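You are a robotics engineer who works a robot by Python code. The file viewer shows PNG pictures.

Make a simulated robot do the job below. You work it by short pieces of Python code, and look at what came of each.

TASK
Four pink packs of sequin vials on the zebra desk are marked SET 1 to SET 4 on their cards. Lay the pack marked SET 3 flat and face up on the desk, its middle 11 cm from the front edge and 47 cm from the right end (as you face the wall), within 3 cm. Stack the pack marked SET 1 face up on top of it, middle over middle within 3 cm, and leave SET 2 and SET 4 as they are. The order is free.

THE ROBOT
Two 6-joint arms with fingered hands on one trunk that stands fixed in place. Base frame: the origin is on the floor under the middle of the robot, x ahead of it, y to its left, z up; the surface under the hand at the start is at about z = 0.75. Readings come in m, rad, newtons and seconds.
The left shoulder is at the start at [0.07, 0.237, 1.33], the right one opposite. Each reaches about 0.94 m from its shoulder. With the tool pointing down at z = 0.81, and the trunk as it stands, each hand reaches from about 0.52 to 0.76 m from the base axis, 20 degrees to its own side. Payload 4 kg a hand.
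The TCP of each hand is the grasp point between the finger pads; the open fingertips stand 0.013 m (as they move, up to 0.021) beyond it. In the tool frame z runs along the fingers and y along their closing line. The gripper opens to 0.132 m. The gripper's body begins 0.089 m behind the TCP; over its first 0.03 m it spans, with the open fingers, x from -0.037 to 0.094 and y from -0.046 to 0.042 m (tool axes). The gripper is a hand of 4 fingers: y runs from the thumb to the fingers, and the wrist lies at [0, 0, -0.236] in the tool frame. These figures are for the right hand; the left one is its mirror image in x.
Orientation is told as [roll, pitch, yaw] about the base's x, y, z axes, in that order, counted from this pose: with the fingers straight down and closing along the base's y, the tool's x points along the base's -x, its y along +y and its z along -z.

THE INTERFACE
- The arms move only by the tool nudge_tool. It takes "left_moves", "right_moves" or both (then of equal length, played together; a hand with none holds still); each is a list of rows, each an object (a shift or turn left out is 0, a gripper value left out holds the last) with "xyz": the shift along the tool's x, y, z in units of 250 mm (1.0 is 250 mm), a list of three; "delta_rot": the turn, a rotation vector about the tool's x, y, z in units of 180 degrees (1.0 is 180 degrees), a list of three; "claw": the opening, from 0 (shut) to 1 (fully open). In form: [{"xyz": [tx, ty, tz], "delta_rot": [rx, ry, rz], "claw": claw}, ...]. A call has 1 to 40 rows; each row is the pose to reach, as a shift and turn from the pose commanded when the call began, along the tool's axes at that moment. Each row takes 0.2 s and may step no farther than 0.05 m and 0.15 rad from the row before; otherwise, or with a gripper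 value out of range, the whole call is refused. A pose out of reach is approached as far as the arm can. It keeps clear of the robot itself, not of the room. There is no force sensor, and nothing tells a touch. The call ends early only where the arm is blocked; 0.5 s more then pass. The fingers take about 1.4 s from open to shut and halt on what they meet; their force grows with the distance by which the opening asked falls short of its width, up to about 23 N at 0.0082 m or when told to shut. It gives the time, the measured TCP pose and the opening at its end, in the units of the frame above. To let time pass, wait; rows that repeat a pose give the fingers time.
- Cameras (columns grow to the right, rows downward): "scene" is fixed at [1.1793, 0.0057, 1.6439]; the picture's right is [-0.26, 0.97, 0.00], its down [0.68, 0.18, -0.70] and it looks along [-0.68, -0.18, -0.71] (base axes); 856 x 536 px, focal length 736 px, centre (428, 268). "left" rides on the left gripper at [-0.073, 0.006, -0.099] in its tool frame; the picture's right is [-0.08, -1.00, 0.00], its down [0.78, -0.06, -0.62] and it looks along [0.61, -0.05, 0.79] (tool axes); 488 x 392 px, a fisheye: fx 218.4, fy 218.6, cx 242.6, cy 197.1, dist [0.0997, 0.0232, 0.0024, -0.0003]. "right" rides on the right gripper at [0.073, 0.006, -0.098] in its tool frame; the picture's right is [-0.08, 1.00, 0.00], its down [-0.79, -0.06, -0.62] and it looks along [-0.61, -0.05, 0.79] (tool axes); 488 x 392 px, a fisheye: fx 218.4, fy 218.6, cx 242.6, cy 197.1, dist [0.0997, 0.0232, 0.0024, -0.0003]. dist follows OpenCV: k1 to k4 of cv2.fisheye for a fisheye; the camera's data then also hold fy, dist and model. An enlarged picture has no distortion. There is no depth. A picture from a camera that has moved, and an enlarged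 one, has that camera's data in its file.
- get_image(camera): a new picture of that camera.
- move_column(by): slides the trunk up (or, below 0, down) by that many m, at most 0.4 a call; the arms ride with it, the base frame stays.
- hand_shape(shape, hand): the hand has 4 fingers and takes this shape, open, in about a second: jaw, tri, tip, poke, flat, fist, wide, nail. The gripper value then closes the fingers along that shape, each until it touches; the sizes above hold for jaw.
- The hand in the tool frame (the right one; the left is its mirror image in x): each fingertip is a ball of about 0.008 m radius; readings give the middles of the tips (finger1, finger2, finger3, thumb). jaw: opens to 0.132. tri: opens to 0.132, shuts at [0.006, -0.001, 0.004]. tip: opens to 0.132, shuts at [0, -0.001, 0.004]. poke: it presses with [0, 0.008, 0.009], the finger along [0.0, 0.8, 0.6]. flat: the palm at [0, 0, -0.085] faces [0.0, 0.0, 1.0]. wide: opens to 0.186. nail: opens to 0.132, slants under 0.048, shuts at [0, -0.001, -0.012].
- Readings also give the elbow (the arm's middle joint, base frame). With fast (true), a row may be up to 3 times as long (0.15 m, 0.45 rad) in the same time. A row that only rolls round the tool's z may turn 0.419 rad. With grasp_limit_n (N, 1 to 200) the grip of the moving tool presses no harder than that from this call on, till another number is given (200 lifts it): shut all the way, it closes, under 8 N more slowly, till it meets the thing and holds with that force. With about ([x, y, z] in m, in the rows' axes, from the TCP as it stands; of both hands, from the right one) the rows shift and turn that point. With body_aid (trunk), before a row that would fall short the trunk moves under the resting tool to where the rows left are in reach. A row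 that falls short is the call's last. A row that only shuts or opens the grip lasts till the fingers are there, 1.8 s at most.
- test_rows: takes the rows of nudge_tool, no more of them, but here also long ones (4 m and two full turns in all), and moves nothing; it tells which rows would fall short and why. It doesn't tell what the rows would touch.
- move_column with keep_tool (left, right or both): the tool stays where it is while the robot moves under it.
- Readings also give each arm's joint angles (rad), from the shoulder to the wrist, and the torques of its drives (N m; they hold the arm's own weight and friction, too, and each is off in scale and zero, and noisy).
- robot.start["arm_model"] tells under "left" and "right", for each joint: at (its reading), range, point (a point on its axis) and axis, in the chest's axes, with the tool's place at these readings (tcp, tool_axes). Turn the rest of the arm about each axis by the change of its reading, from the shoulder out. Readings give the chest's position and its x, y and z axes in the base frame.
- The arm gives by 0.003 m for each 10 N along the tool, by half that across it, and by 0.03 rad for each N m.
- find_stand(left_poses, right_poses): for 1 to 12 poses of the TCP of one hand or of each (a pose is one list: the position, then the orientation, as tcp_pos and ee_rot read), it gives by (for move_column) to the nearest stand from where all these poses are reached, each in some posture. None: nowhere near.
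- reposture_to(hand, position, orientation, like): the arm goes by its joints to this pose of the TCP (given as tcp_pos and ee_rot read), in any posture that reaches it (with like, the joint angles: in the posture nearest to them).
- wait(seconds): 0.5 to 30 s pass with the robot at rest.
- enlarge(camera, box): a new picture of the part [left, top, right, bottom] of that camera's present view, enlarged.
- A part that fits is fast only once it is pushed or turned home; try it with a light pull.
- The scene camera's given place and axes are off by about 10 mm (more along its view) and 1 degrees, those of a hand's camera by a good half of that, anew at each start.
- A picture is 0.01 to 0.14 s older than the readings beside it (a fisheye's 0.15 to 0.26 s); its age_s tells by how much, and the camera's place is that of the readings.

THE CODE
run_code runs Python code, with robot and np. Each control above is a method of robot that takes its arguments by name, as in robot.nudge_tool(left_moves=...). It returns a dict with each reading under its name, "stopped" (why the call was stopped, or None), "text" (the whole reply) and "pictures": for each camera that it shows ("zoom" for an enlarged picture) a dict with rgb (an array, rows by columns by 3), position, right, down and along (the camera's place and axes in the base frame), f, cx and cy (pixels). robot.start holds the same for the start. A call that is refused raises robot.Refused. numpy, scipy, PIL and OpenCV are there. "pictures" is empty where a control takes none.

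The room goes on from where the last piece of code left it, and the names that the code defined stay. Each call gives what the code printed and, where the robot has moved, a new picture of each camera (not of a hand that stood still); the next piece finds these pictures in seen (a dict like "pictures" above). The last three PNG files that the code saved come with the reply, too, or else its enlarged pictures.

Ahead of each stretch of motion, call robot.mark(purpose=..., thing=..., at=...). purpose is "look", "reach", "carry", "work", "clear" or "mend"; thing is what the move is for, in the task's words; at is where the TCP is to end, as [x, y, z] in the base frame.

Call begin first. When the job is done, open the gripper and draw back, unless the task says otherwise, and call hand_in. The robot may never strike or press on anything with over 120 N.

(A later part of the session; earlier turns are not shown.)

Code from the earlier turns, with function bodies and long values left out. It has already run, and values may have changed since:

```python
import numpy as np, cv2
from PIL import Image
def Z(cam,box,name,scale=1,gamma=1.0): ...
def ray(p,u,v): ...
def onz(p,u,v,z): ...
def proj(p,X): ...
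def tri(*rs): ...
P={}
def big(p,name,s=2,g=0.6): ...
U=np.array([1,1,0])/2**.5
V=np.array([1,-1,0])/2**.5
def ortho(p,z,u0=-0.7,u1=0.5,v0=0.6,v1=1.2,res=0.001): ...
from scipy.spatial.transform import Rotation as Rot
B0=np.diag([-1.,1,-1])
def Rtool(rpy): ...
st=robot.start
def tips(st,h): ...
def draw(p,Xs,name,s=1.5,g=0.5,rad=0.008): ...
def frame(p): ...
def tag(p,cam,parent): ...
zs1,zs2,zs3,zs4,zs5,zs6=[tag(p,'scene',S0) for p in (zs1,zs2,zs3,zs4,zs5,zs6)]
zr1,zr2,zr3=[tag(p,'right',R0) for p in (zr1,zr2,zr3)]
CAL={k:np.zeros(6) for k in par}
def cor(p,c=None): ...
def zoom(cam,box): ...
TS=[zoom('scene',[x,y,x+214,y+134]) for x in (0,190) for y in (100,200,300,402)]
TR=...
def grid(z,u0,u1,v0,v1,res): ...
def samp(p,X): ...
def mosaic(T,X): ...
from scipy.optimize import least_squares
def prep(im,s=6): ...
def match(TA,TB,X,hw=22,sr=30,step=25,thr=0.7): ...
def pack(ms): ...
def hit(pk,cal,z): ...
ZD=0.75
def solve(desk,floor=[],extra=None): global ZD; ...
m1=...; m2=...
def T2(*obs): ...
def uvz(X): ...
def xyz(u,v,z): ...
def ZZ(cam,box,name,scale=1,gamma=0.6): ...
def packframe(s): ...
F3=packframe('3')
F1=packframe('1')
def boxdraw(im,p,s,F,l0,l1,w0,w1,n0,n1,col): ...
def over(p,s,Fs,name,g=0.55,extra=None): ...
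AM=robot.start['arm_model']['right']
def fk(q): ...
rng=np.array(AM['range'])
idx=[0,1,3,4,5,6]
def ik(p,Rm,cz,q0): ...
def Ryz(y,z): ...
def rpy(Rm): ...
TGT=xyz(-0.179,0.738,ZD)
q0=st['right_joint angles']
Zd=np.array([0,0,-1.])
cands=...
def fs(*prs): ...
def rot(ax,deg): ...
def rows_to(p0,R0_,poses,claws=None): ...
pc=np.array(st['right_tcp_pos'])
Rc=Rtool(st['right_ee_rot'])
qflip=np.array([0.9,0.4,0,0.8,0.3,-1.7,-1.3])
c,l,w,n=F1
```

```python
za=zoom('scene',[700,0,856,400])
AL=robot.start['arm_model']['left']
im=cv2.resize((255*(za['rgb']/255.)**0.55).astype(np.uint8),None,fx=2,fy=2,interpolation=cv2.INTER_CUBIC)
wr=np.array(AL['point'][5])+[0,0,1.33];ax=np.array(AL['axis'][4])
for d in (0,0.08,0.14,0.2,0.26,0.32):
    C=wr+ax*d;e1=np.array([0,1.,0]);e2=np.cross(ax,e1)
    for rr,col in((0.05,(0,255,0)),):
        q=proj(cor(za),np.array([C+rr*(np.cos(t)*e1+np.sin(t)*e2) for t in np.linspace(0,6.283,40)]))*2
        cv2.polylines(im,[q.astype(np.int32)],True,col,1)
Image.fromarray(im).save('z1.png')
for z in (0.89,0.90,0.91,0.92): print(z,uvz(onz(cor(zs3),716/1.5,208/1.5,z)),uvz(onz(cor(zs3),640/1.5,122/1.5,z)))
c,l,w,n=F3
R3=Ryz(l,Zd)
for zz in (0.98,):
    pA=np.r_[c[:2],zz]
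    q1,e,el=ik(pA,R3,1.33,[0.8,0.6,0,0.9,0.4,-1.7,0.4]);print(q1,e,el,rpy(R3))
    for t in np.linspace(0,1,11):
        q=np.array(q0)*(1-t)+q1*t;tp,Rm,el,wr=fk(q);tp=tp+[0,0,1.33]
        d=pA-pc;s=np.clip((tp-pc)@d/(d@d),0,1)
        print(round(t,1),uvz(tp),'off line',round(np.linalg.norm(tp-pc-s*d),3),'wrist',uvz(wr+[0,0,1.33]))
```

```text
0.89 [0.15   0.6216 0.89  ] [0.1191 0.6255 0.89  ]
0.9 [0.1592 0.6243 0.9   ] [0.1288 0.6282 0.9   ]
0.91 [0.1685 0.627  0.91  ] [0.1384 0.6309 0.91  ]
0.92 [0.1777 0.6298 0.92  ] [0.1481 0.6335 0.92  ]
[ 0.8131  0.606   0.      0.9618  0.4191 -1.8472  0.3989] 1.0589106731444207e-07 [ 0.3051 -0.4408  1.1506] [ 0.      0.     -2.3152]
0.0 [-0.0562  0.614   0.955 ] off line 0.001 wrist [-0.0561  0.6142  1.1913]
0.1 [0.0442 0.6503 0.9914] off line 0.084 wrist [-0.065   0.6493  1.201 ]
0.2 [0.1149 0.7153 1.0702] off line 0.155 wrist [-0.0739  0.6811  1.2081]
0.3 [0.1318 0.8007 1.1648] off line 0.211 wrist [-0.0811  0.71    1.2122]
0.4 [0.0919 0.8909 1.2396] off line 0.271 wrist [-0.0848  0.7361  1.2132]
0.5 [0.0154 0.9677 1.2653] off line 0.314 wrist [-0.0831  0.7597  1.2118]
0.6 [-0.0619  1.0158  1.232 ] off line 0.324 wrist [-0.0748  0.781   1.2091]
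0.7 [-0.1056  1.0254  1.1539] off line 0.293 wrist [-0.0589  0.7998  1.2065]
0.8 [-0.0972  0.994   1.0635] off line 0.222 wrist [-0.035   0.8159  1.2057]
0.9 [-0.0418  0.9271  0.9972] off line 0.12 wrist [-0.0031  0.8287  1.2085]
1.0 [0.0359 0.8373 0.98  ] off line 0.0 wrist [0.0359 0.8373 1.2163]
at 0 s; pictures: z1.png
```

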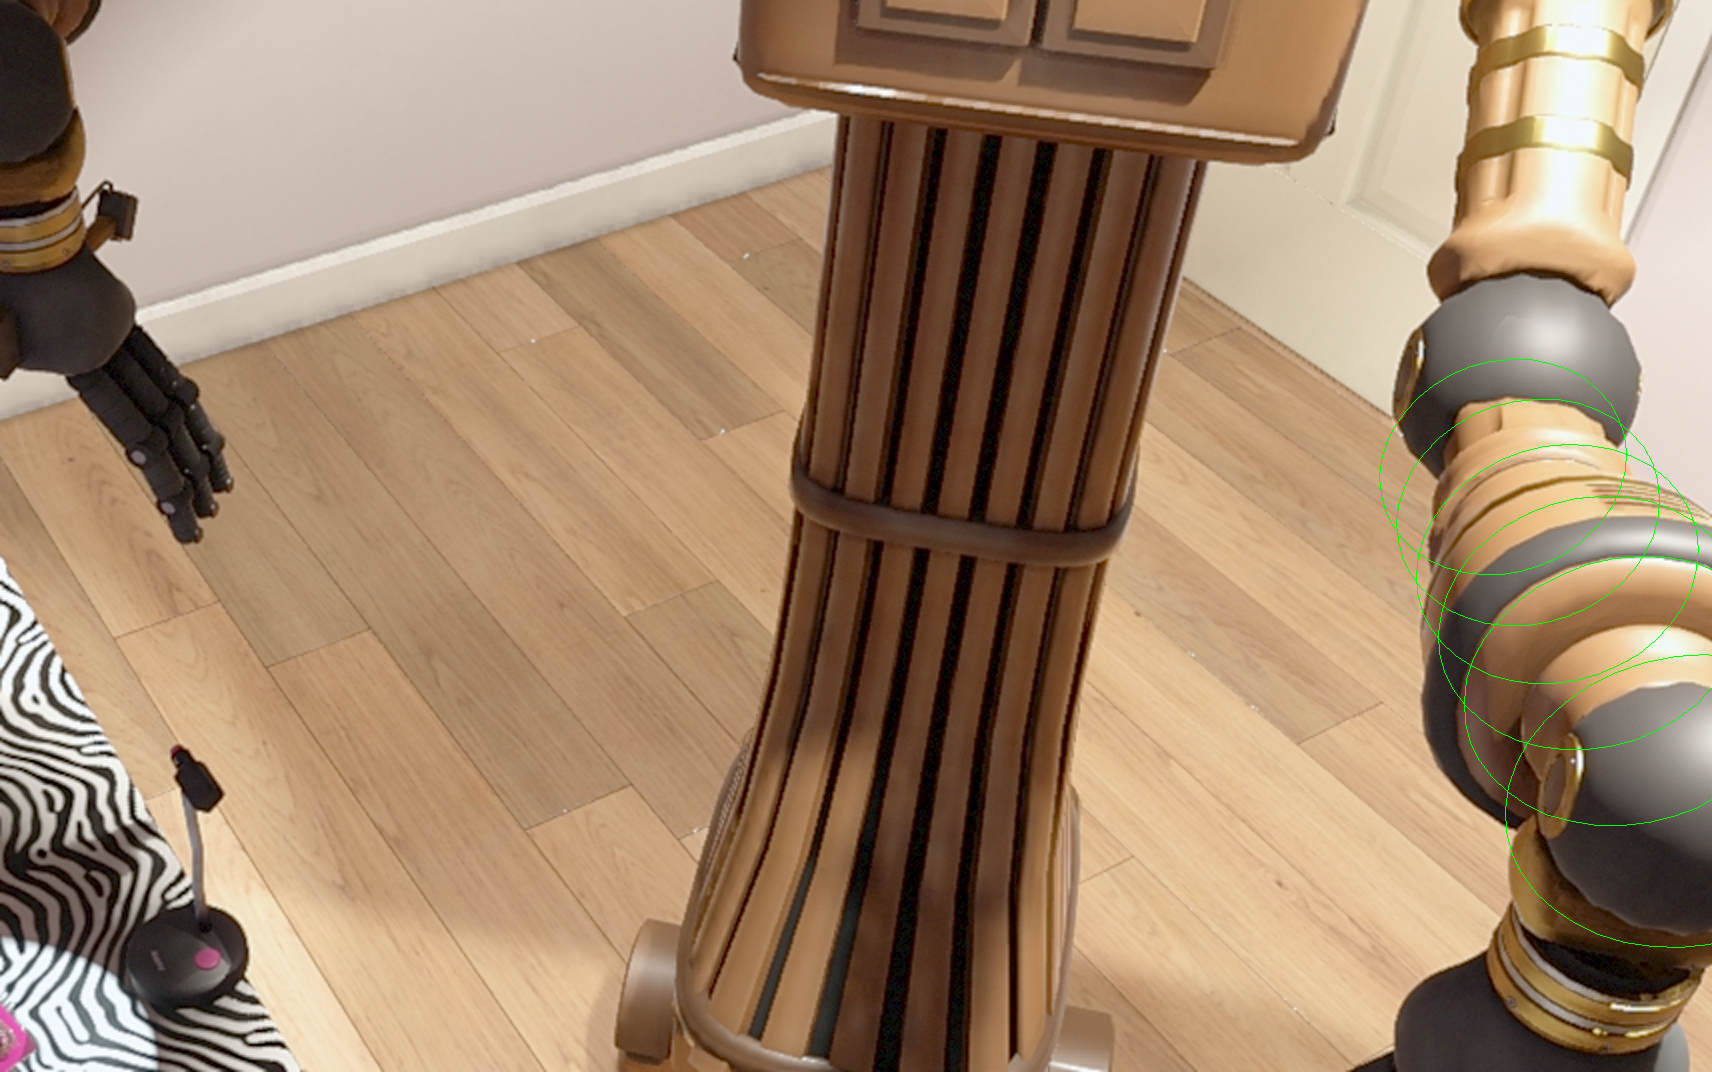

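```python
def fkall(q):
    T=np.eye(4);Ts=[]
    for i in range(7):
        a=np.array(AM['axis'][i]);M=np.eye(4)
        if np.linalg.norm(a)>0.5:
            Rm=Rot.from_rotvec(a/np.linalg.norm(a)*(q[i]-AM['at'][i])).as_matrix();pt=np.array(AM['point'][i])
            M[:3,:3]=Rm;M[:3,3]=pt-Rm@pt
        T=T@M;Ts.append(T)
    return Ts
LAMP=np.array([xyz(u_,0.63,0.915) for u_ in (0.11,0.13,0.15,0.17)])
def lampclear(q,cz):
    Ts=fkall(q);f=lambda T,p:T[:3,:3]@np.array(p)+T[:3,3]+[0,0,cz]
    wr=f(Ts[5],AM['point'][5]);p5=f(Ts[3],AM['point'][4]);ax=(p5-wr)/np.linalg.norm(p5-wr)
    tp,Rm,el,_=fk(q);tp=tp+[0,0,cz]
    S=[(wr+ax*d,0.062 if 0.05<d<0.19 else 0.05) for d in np.arange(0,0.34,0.02)]+[(el+[0,0,cz],0.055)]
    S+=[(tp+Rm@np.array(o),r_) for o,r_ in (([0,0,-.18],.045),([0,0,-.11],.05),([.075,0,-.1],.025),([0,.06,-.04],.04),([0,-.06,-.04],.02),([0,.09,0],.035),([0,-.09,0],.015))]
    return min(np.linalg.norm(LAMP-c_,axis=1).min()-r_ for c_,r_ in S)
c,l,w,n=F1
R1=Ryz(w,-n)
for cz in (1.22,1.2,1.18,1.16):
    for dz in (0,0.03,0.06,0.09):
        q,e,el=ik(c-0.02*l+[0,0,dz],R1,cz,qflip);print(cz,dz,np.round(q,2),round(e,4),'lamp',round(lampclear(q,cz),3))
    q,e,el=ik(TGT+[0,0,.012],Ryz(V,Zd),cz,[-0.2,1.3,0,1.4,1.3,-1.3,0.7]);print('  target',np.round(q,2),round(e,4))
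N=34
def unp(x):
    Q=np.zeros((N+1,7));Q[0]=q0;Q[-1]=q1;Q[1:-1][:,idx]=x.reshape(N-1,6);return Q
def resp(x):
    Q=unp(x);F=[fk(q) for q in Q];p=np.array([f[0] for f in F])+[0,0,1.33]
    dr=np.array([Rot.from_matrix(F[i+1][1]@F[i][1].T).as_rotvec() for i in range(N)])
    return np.r_[(np.diff(Q,axis=0)*[1,1,1,1,.55,.6,.55]).ravel(),5*np.diff(p,axis=0).ravel(),1.2*dr.ravel(),1.5*np.diff(Q,2,axis=0).ravel(),
      3*np.maximum(0,np.minimum(0.954+0.02*np.arange(N+1),0.98+0.03*np.minimum(np.arange(N+1),N-np.arange(N+1)).clip(0,1))-p[:,2]),3*np.maximum(0,Q[:,1]-1.47)]
x0=np.array([np.array(q0)*(1-t)+q1*t for t in np.linspace(0,1,N+1)])[1:-1][:,idx].ravel()
import time;t0=time.time()
from scipy.sparse import lil_matrix
r0=resp(x0);sp=lil_matrix((len(r0),len(x0)),dtype=int)
for j in range(N-1):
    xx=x0.copy();xx[6*j:6*j+6]+=np.random.rand(6)*0.5+0.3
    for i in np.nonzero(np.abs(resp(xx)-r0)>0)[0]: sp[i,6*j:6*j+6]=1
    sp[len(r0)-2*(N+1)+j+1,6*j:6*j+6]=1;sp[len(r0)-(N+1)+j+1,6*j:6*j+6]=1
s=least_squares(resp,x0,jac_sparsity=sp,max_nfev=40);print(time.time()-t0)
Q=unp(s.x);F=[fk(q) for q in Q]
for i in range(N+1):
    print(i,np.round(Q[i],2),np.round(uvz(F[i][0]+[0,0,1.33]),3),round(lampclear(Q[i],1.33),3),(round(np.linalg.norm(F[i][0]-F[i-1][0]),3),round(Rot.from_matrix(F[i][1]@F[i-1][1].T).magnitude(),3)) if i else '')
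```

```text
1.22 0 [ 1.12  0.22  0.    0.33 -0.21 -1.55 -1.26] 0.0 lamp 0.069
1.22 0.03 [ 1.07  0.23  0.    0.51 -0.2  -1.68 -1.29] 0.0 lamp 0.075
1.22 0.06 [ 1.06  0.24  0.    0.61 -0.2  -1.77 -1.31] 0.0 lamp 0.082
1.22 0.09 [ 1.07  0.24  0.    0.67 -0.2  -1.84 -1.33] 0.0 lamp 0.097
  target [-0.21  1.22  0.    1.43  1.26 -1.31  0.65] 0.0
1.2 0 [ 1.08  0.23  0.    0.47 -0.2  -1.64 -1.28] 0.0 lamp 0.052
1.2 0.03 [ 1.06  0.23  0.    0.58 -0.2  -1.74 -1.3 ] 0.0 lamp 0.064
1.2 0.06 [ 1.07  0.24  0.    0.66 -0.2  -1.82 -1.33] 0.0 lamp 0.08
1.2 0.09 [ 1.09  0.24  0.    0.71 -0.21 -1.89 -1.35] 0.0 lamp 0.097
  target [-0.27  1.31  0.    1.46  1.34 -1.28  0.68] 0.0
1.18 0 [ 1.06  0.23  0.    0.55 -0.2  -1.71 -1.3 ] 0.0 lamp 0.04
1.18 0.03 [ 1.07  0.24  0.    0.63 -0.2  -1.8  -1.32] 0.0 lamp 0.054
1.18 0.06 [ 1.08  0.24  0.    0.69 -0.2  -1.87 -1.34] 0.0 lamp 0.072
1.18 0.09 [ 1.11  0.24  0.    0.73 -0.21 -1.93 -1.36] 0.0 lamp 0.089
  target [-0.37  1.45  0.    1.5   1.48 -1.19  0.71] 0.0
1.16 0 [ 1.06  0.24  0.    0.61 -0.2  -1.77 -1.31] 0.0 lamp 0.029
1.16 0.03 [ 1.07  0.24  0.    0.67 -0.2  -1.84 -1.33] 0.0 lamp 0.046
1.16 0.06 [ 1.1   0.24  0.    0.72 -0.21 -1.91 -1.35] 0.0 lamp 0.064
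1.16 0.09 [ 1.13  0.25  0.    0.75 -0.22 -1.96 -1.37] 0.0 lamp 0.08
  target [-0.46  1.57  0.    1.5   1.61 -1.13  0.71] 0.0043
10.126336097717285
0 [-0.34  1.47  0.    2.02 -1.81  1.31  2.03] [-0.056  0.614  0.955] 0.101 
1 [-0.29  1.47  0.    1.97 -1.73  1.26  2.01] [-0.039  0.631  0.967] 0.083 (np.float64(0.027), 0.103)
2 [-0.26  1.47  0.    1.91 -1.65  1.2   1.98] [-0.023  0.647  0.979] 0.074 (np.float64(0.026), 0.105)
3 [-0.24  1.47  0.    1.86 -1.57  1.13  1.95] [-0.009  0.663  0.989] 0.074 (np.float64(0.023), 0.106)
4 [-0.23  1.47  0.    1.81 -1.49  1.06  1.92] [0.003 0.678 0.995] 0.08 (np.float64(0.02), 0.106)
5 [-0.24  1.47  0.    1.77 -1.4   0.98  1.88] [0.013 0.692 1.   ] 0.089 (np.float64(0.018), 0.106)
6 [-0.26  1.47  0.    1.73 -1.31  0.89  1.84] [0.021 0.705 1.003] 0.1 (np.float64(0.016), 0.106)
7 [-0.29  1.47  0.    1.7  -1.22  0.8   1.79] [0.028 0.718 1.004] 0.111 (np.float64(0.014), 0.106)
8 [-0.32  1.47  0.    1.67 -1.11  0.7   1.74] [0.034 0.729 1.006] 0.123 (np.float64(0.013), 0.105)
9 [-0.35  1.47  0.    1.65 -1.    0.6   1.68] [0.038 0.741 1.006] 0.135 (np.float64(0.012), 0.106)
10 [-0.38  1.46  0.    1.64 -0.89  0.5   1.61] [0.041 0.751 1.007] 0.146 (np.float64(0.011), 0.106)
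11 [-0.41  1.45  0.    1.64 -0.76  0.41  1.54] [0.043 0.761 1.007] 0.157 (np.float64(0.01), 0.107)
12 [-0.43  1.43  0.    1.65 -0.64  0.31  1.46] [0.044 0.77  1.007] 0.158 (np.float64(0.009), 0.106)
13 [-0.44  1.4   0.    1.67 -0.51  0.21  1.37] [0.043 0.778 1.008] 0.151 (np.float64(0.008), 0.106)
14 [-0.45  1.38  0.    1.69 -0.38  0.12  1.28] [0.043 0.785 1.008] 0.144 (np.float64(0.007), 0.104)
15 [-0.44  1.35  0.    1.71 -0.26  0.02  1.19] [0.041 0.792 1.008] 0.138 (np.float64(0.007), 0.102)
16 [-0.42  1.31  0.    1.74 -0.13 -0.08  1.09] [0.039 0.798 1.009] 0.134 (np.float64(0.007), 0.1)
17 [-0.4   1.27  0.    1.76 -0.01 -0.18  1.  ] [0.038 0.804 1.009] 0.131 (np.float64(0.006), 0.097)
18 [-0.35  1.23  0.    1.79  0.1  -0.28  0.91] [0.036 0.81  1.009] 0.131 (np.float64(0.006), 0.094)
19 [-0.3   1.18  0.    1.8   0.2  -0.39  0.83] [0.035 0.816 1.009] 0.132 (np.float64(0.006), 0.092)
20 [-0.24  1.14  0.    1.8   0.3  -0.51  0.75] [0.035 0.822 1.009] 0.137 (np.float64(0.006), 0.09)
21 [-0.17  1.09  0.    1.8   0.38 -0.62  0.68] [0.035 0.828 1.009] 0.143 (np.float64(0.006), 0.089)
22 [-0.09  1.05  0.    1.79  0.45 -0.75  0.62] [0.035 0.834 1.009] 0.151 (np.float64(0.006), 0.089)
23 [-0.01  1.    0.    1.76  0.51 -0.87  0.57] [0.035 0.839 1.009] 0.161 (np.float64(0.005), 0.09)
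24 [ 0.07  0.96  0.    1.73  0.55 -0.99  0.53] [0.035 0.844 1.008] 0.172 (np.float64(0.005), 0.091)
25 [ 0.15  0.92  0.    1.69  0.58 -1.11  0.49] [0.036 0.848 1.008] 0.177 (np.float64(0.004), 0.092)
26 [ 0.24  0.88  0.    1.64  0.59 -1.23  0.47] [0.036 0.851 1.008] 0.175 (np.float64(0.003), 0.093)
27 [ 0.32  0.84  0.    1.58  0.6  -1.34  0.44] [0.035 0.854 1.008] 0.172 (np.float64(0.002), 0.094)
28 [ 0.4   0.8   0.    1.51  0.59 -1.44  0.43] [0.035 0.855 1.007] 0.169 (np.float64(0.001), 0.094)
29 [ 0.48  0.76  0.    1.44  0.58 -1.54  0.42] [0.035 0.856 1.006] 0.167 (np.float64(0.001), 0.095)
30 [ 0.55  0.73  0.    1.36  0.56 -1.62  0.41] [0.035 0.855 1.005] 0.164 (np.float64(0.002), 0.095)
31 [ 0.63  0.7   0.    1.27  0.53 -1.7   0.4 ] [0.035 0.853 1.002] 0.16 (np.float64(0.003), 0.096)
32 [ 0.69  0.67  0.    1.17  0.5  -1.76  0.4 ] [0.035 0.85  0.998] 0.156 (np.float64(0.005), 0.096)
33 [ 0.76  0.64  0.    1.07  0.46 -1.81  0.4 ] [0.036 0.845 0.991] 0.149 (np.float64(0.009), 0.097)
34 [ 0.81  0.61  0.    0.96  0.42 -1.85  0.4 ] [0.036 0.837 0.98 ] 0.14 (np.float64(0.013), 0.1)
at 0 s; pictures: none, as the robot has not moved
```

```python
from scipy.interpolate import CubicSpline
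cs=CubicSpline(np.arange(N+1),Q)
tc=15+Q[15,5]/(Q[15,5]-Q[16,5])
ts=np.r_[0.6,np.linspace(1.7,tc-0.65,11),np.linspace(tc+0.65,N-0.7,13),N]
path=[(fk(cs(t))[0]+[0,0,1.33],fk(cs(t))[1]) for t in ts]
pp=[(pc,Rc)]+path
print(np.round([np.linalg.norm(pp[i+1][0]-pp[i][0]) for i in range(len(path))],3))
print(np.round([Rot.from_matrix(pp[i+1][1]@pp[i][1].T).magnitude() for i in range(len(path))],3))
rw=rows_to(pc,Rc,path)
print(np.round([np.linalg.norm(r['delta_rot']) for r in rw],2))
print(robot.test_rows(right_moves=rw)['text'])
chk=(xyz(0.10,0.78,1.0),R1)
print(ik(*chk,1.33,qflip)[:2],ik(*chk,1.33,q0)[:2])
print(robot.test_rows(right_moves=rows_to(pc,Rc,path+[chk]))['text'])
print('direct:',robot.test_rows(right_moves=rows_to(pc,Rc,[chk]))['text'])
```

```text
[0.016 0.029 0.031 0.025 0.022 0.019 0.017 0.015 0.013 0.012 0.01  0.009 0.009 0.009 0.009 0.009 0.009 0.008 0.007 0.005 0.003 0.001 0.003 0.006
 0.013 0.01 ]
[0.063 0.115 0.136 0.137 0.137 0.136 0.136 0.136 0.137 0.137 0.136 0.133 0.13  0.14  0.135 0.131 0.13  0.131 0.132 0.135 0.136 0.138 0.139 0.139
 0.141 0.07 ]
[0.02 0.06 0.1  0.14 0.19 0.23 0.27 0.32 0.36 0.4  0.44 0.47 0.51 0.54 0.57 0.59 0.61 0.63 0.64 0.65 0.67 0.68 0.69 0.71 0.73 0.74]
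every row is in reach
right fingertips at the last pose, as now bent (base frame): [[0.688, -0.6, 0.976], [0.673, -0.617, 0.975], [0.657, -0.634, 0.975], [0.563, -0.516, 0.977]]
(array([ 0.8164,  0.3414,  0.    ,  1.109 , -0.0923, -2.0071, -1.3681]), np.float64(0.011502824681339275)) (array([ 0.7029,  0.4842,  0.    ,  1.289 , -2.8623,  2.0071,  1.8677]), np.float64(0.04594042128142335))
right hand would fall short: row 27 (row 27: joint 5 at its end (1 is at the shoulder); short by 0.026 m and 0.506 rad; the last pose is in reach with the trunk moved by 0.05 m; with body_aid the robot looks for a place from which the rows are in reach)
right fingertips at the last pose, as now bent (base frame): [[0.636, -0.41, 0.973], [0.656, -0.421, 0.973], [0.676, -0.432, 0.973], [0.588, -0.545, 1.02]]
direct: right hand would fall short: row 1 (row 1: joint 5 at its end (1 is at the shoulder); short by 0.152 m and 0.384 rad; the last pose is in reach with the trunk moved by 0.05 m; with body_aid the robot looks for a place from which the rows are in reach)
right fingertips at the last pose, as now bent (base frame): [[0.636, -0.41, 0.973], [0.656, -0.421, 0.973], [0.676, -0.432, 0.973], [0.588, -0.545, 1.02]]
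at 0 s; pictures: scene
```

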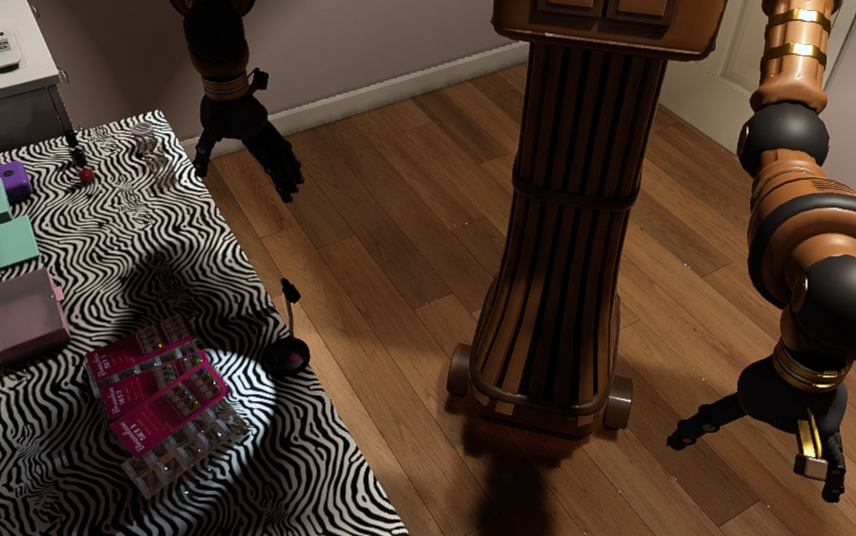

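```python
def tr_(poses): return robot.test_rows(right_moves=rows_to(pc,Rc,poses))['text'].split('\n')[0]
pe,Re=path[-1]
for a in (60,-60,120,-120):
    print('roll',a,tr_(path+[(pe,rot(Re[:,2],a)@Re)]))
for a in (10,20):
    Rm=rot([1,0,0],-a)@Re;p=pe-[0.02,0,0.04]
    print('tilt',a,Rm[:,2],np.round(ik(p,Rm,1.33,q1)[0],2),round(ik(p,Rm,1.33,q1)[1],3),tr_(path+[(p,Rm)]))
```

```text
roll 60 right hand would fall short: row 27 (row 27: joint 6 at its end (1 is at the shoulder); short by 0.002 m and 1.815 rad; another posture of the arm reaches the last pose; with body_aid the robot looks for a place from which the rows are in reach)
roll -60 every row is in reach
roll 120 right hand would fall short: row 27 (row 27: joint 6 at its end (1 is at the shoulder); short by 0.003 m and 0.768 rad; another posture of the arm reaches the last pose; with body_aid the robot looks for a place from which the rows are in reach)
roll -120 every row is in reach
tilt 10 [ 0.     -0.1736 -0.9848] [ 0.64  0.58  0.    1.15  0.3  -1.8   0.47] 0.0 every row is in reach
tilt 20 [ 0.     -0.342  -0.9397] [ 0.59  0.52  0.    1.23  0.09 -1.79  0.48] 0.0 every row is in reach
at 0 s; pictures: scene
```

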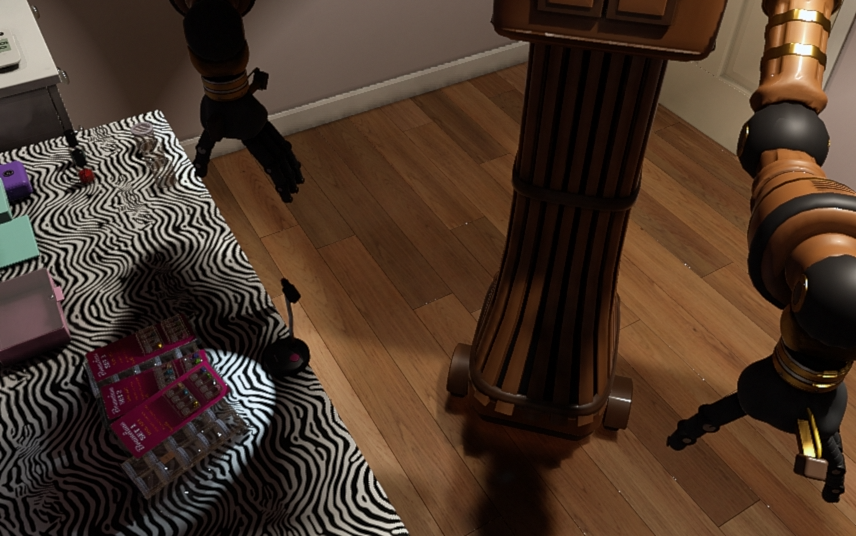

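```python
def show(r,h='right'):
    print('stopped',r['stopped'],'clock',r['clock'])
    print('pos',r[h+'_tcp_pos'],'uvz',uvz(np.array(r[h+'_tcp_pos'])),'rot',r[h+'_ee_rot'],'gap',r[h+'_finger_gap'],r[h+'_shape'])
    print('tips',r[h+'_fingertips']);print('q',r[h+'_joint angles'],'chest',r['chest position']);print('tau',r[h+'_joint torques'])
robot.mark(purpose='reach',thing='pack marked SET 3',at=[float(x) for x in F3[0]])
r=robot.hand_shape(shape='wide',hand='right');show(r)
st_w=r
zw=zoom('scene',[165,100,335,215]);zrw=zoom('right',[270,170,390,290])
r=robot.nudge_tool(right_moves=rw);show(r)
Image.fromarray((255*(zw['rgb']/255.)**0.5).astype(np.uint8)).save('z1.png')
Image.fromarray((255*(zrw['rgb']/255.)**0.5).astype(np.uint8)).save('z2.png')
```

```text
stopped None clock 0.9
pos [0.3946, -0.4737, 0.9543] uvz [-0.0559  0.614   0.9543] rot [-0.002, 0.0, -0.001] gap 0.1855 wide
tips [[0.0224, 0.1006, -0.012], [-0.0001, 0.1012, -0.0118], [-0.0226, 0.1017, -0.0121], [0.0003, -0.1012, -0.0157]]
q [-0.337, 1.471, 0.0, 2.019, -1.808, 1.311, 2.033] chest [0.0006, -0.0004, 1.3297]
tau [7.87, 15.64, -0.14, 2.17, -0.16, -0.12, 0.06]
stopped None clock 6.6
pos [0.6203, -0.5658, 0.9807] uvz [0.0385 0.8387 0.9807] rot [-0.001, 0.005, -2.312] gap 0.1854 wide
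tips [[0.0227, 0.103, -0.0131], [-0.0003, 0.1017, -0.0131], [-0.0226, 0.1014, -0.0126], [0.0003, -0.1029, -0.0169]]
q [0.826, 0.606, 0.0, 0.949, 0.419, -1.845, 0.391] chest [0.0006, -0.0004, 1.3293]
tau [19.49, 9.8, -0.06, 8.12, -0.24, 0.01, 0.1]
at 7 s; pictures: scene, right, z1.png, z2.png
```

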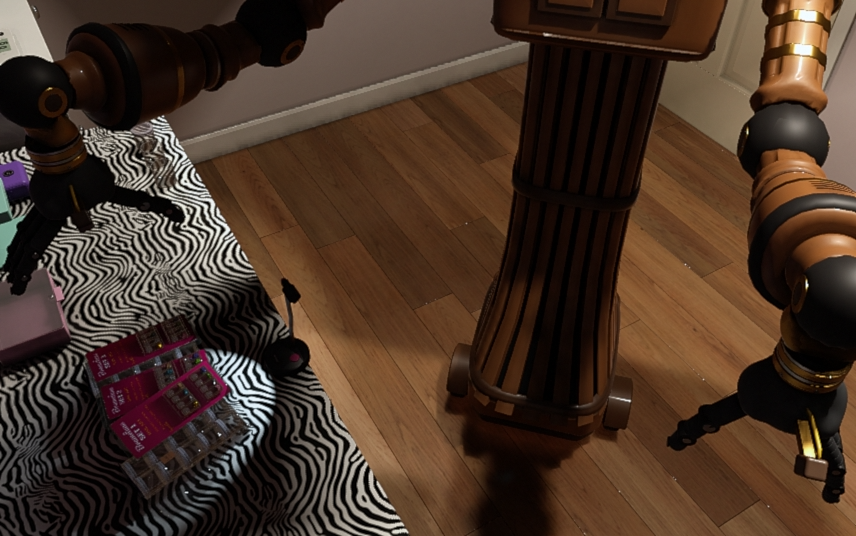

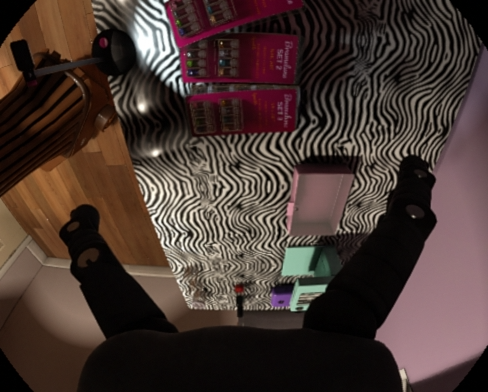

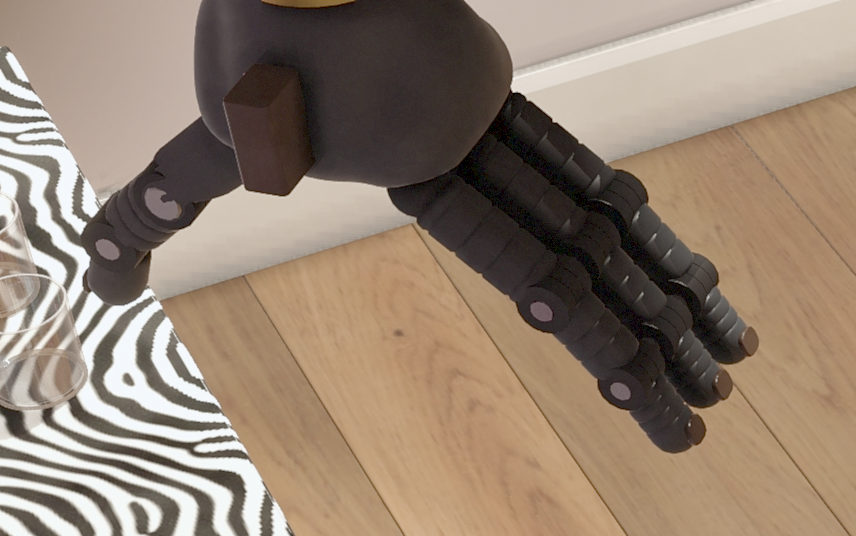

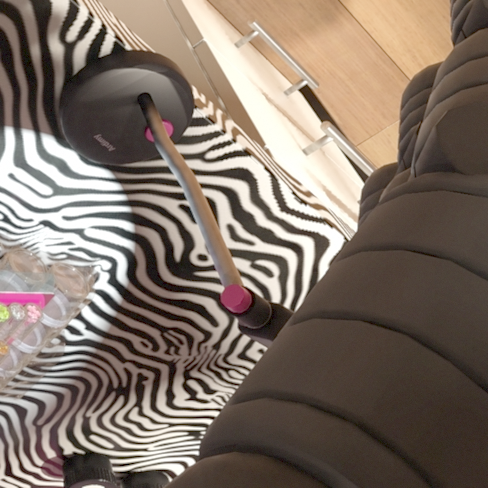

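```python
stA=r
RA=robot.get_image(camera='right')['pictures']['right'];RA=tag(RA,'right',RA)
TRA=[zoom('right',[x,y,x+110,y+110]) for (x,y) in [(110,0),(290,0),(290,70),(120,110),(200,110),(130,200),(200,200)]]
X=grid(ZD,-0.7,0.7,0.6,1.15,0.001)
m3=match(TS,TRA,X,sr=8,step=18);m4=match(TR,TRA,X,sr=8,step=18)
print(len(m3),np.median([m[4][2:4] for m in m3],0),len(m4),np.median([m[4][2:4] for m in m4],0))
solve([m1,m2,m3,m4])
ra1=ZZ('right',[165,60,315,150],'z1.png',3,0.5)
ra2=ZZ('right',[160,0,320,80],'z2.png',3,0.5)
ra3=ZZ('right',[0,20,140,100],'z3.png',2,0.5)
```

```text
463 [ 0.1947 -3.636 ] 348 [ 0.3838 -3.3378]
{'scene': array([0.006 , 0.0049, 0.0051, 0.0081, 0.0071, 0.0025]), 'right': array([ 0.0028, -0.0018, -0.0137,  0.0054,  0.0008, -0.012 ]), 'left': array([-0.0006,  0.0025, -0.001 , -0.0056,  0.0126,  0.0043])} ZD 0.7492864586823987 +- 0.0004940152247468917 cost 39.56152810989049
desk scene right 181 [0.0002 0.0005]
desk scene left 233 [0.0003 0.0008]
desk scene right 463 [0.0004 0.0007]
desk right right 348 [0.0005 0.0008]
tips [0.4 0.4 2.6 0.8 0.3 0.8 1.2 1.7 2.8 2.1 0.4 0.8 0.8 0.6]
at 7 s; pictures: z1.png, z2.png, z3.png
```

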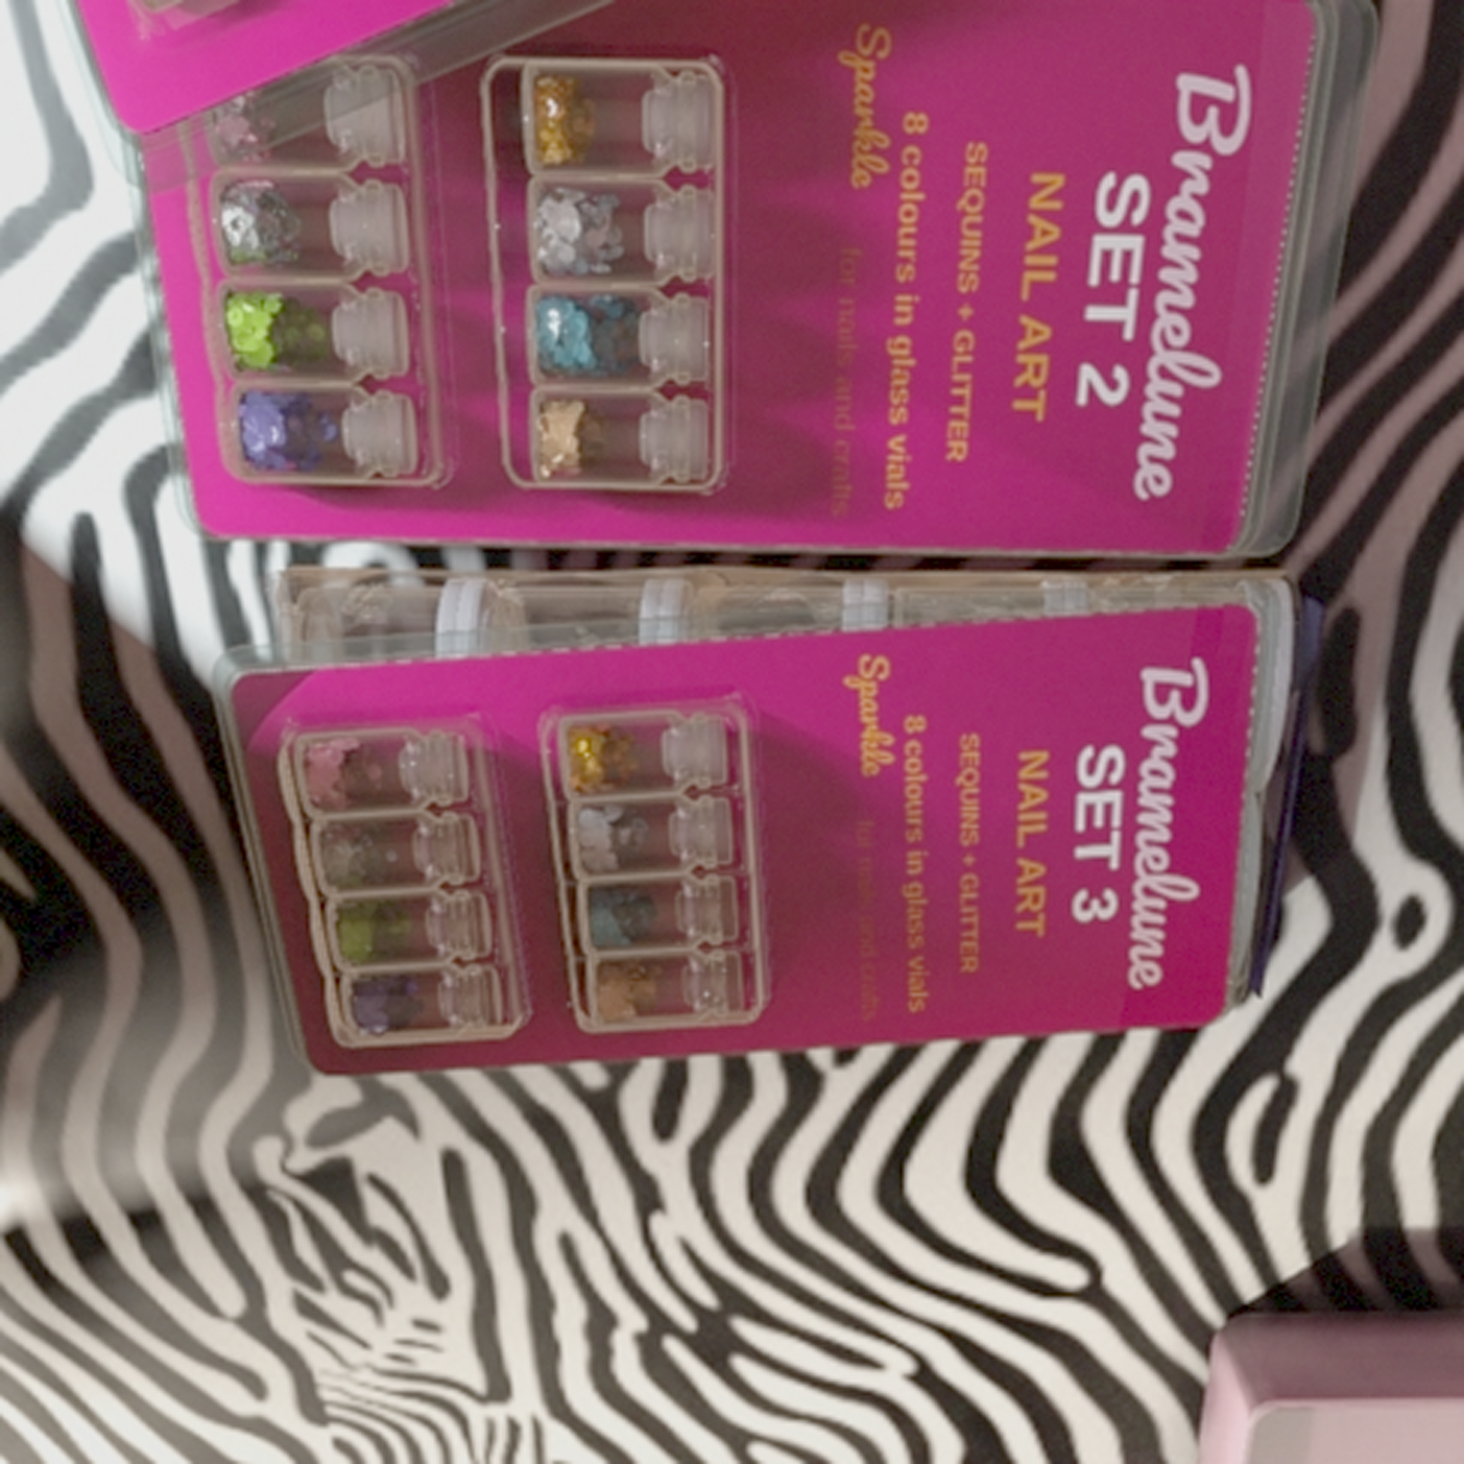

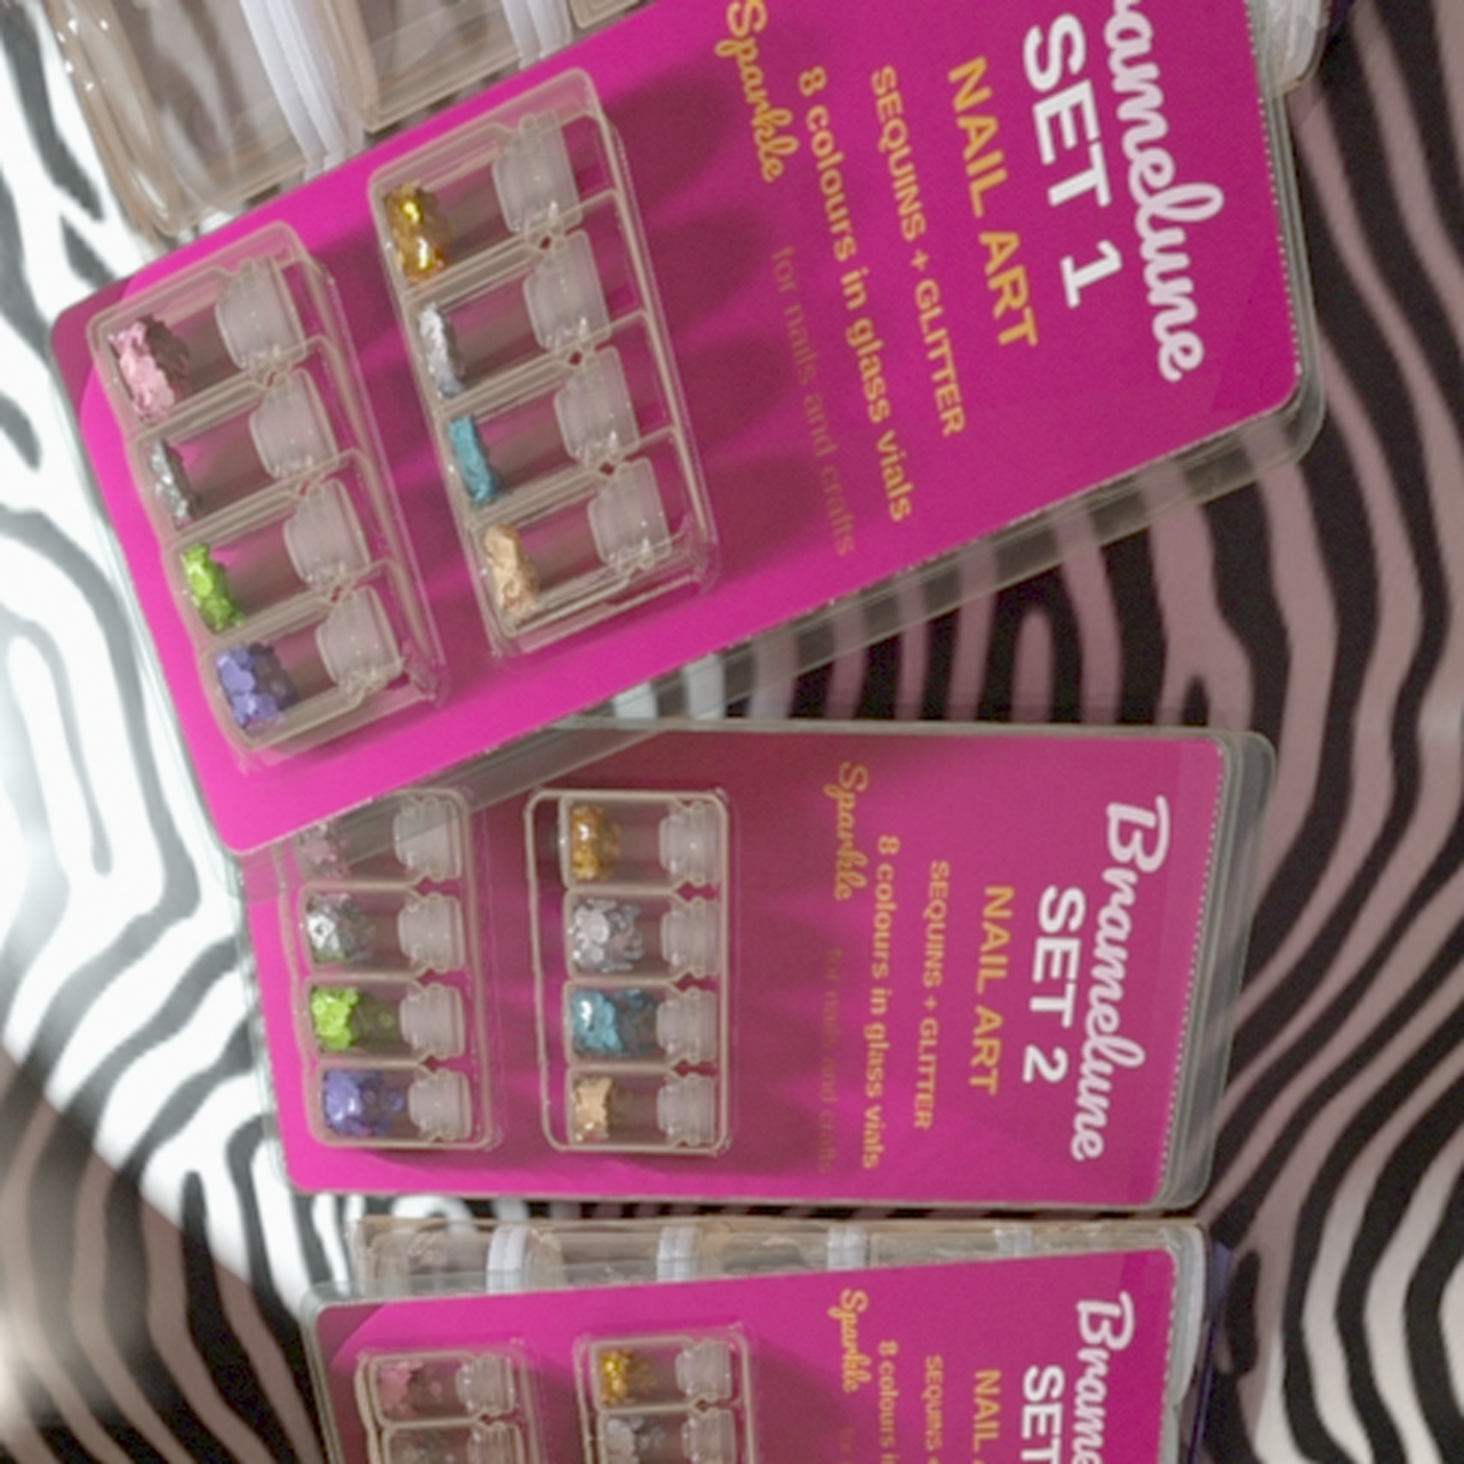

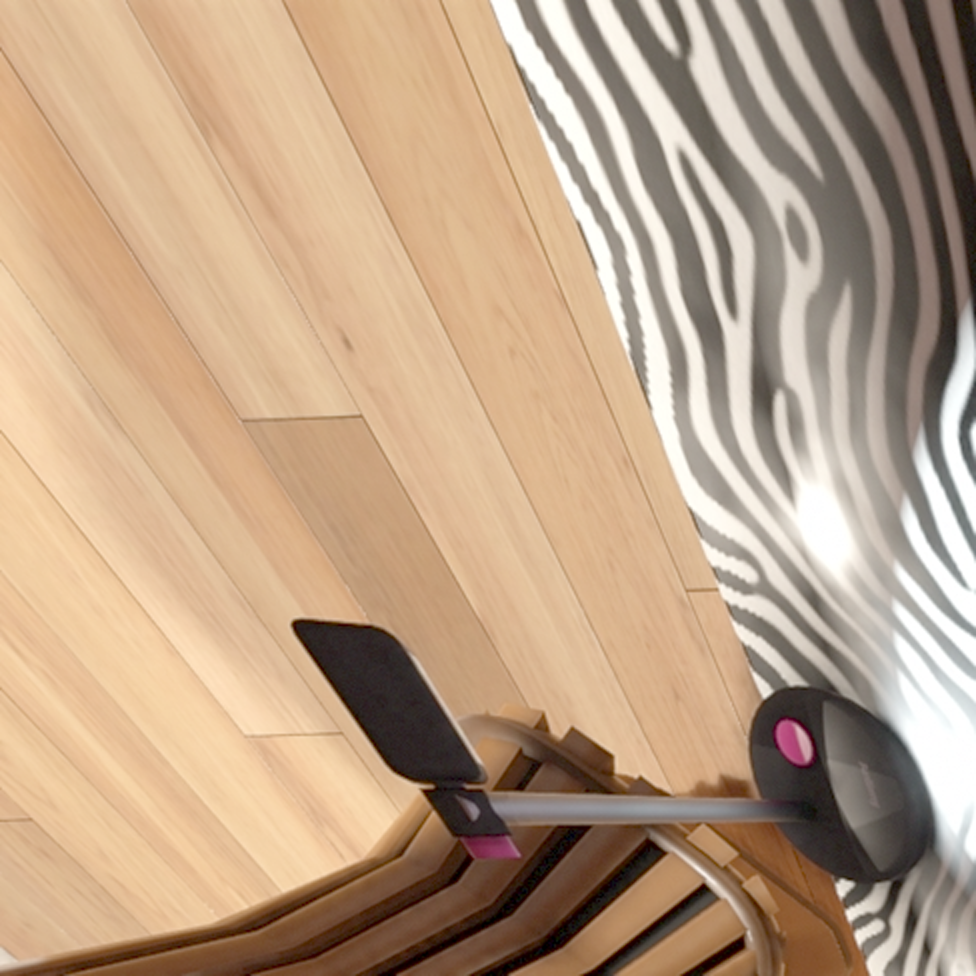

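```python
def rekey(ps,k):
    for p in ps: p['cam']=k
CAL['mount']=np.array([0.0051,-0.0021,-0.0131,0.0051,-0.0013,-0.0106]);CAL['A']=CAL['right'].copy()
rekey(TRA+[RA,ra1,ra2,ra3],'A')
rtA=zoom('right',[40,140,440,280]);rekey([rtA],'A')
ta=tips(stA,'right')
q=dict(rtA);q['cam']='mount'
draw(cor(q),ta,'z1.png',s=3)
zsA=zoom('scene',[0,170,200,300]);draw(cor(zsA),ta,'z2.png')
print(T2((zs3,700,235,1.5),(ra3,330,622,2)), uvz(T2((zs3,700,235,1.5),(ra3,330,622,2))[0]))
```

```text
z1.png [ 0.7116 -0.6187  0.9938] [1308.7662  583.7036] 34.96470272128934
z1.png [ 0.6951 -0.6347  0.9937] [1244.0566  690.532 ] 32.67893011851723
z1.png [ 0.6798 -0.651   0.9931] [1197.7209  770.6474] 30.118881530469533
z1.png [ 0.5446 -0.4962  0.9977] [208.0348 749.7901] 29.86396152360756
z2.png [ 0.7116 -0.6187  0.9938] [111.6258 740.7776] 35.936865230879825
z2.png [ 0.6951 -0.6347  0.9937] [ 94.3749 667.5999] 35.31818233094785
z2.png [ 0.6798 -0.651   0.9931] [ 74.0835 602.4315] 34.71932822450791
z2.png [ 0.5446 -0.4962  0.9977] [1097.3136  289.1314] 35.26970245158288
(array([ 0.558 , -0.3326,  0.8943]), array([0.2, 0.2])) [0.1594 0.6297 0.8943]
at 7 s; pictures: z1.png, z2.png
```

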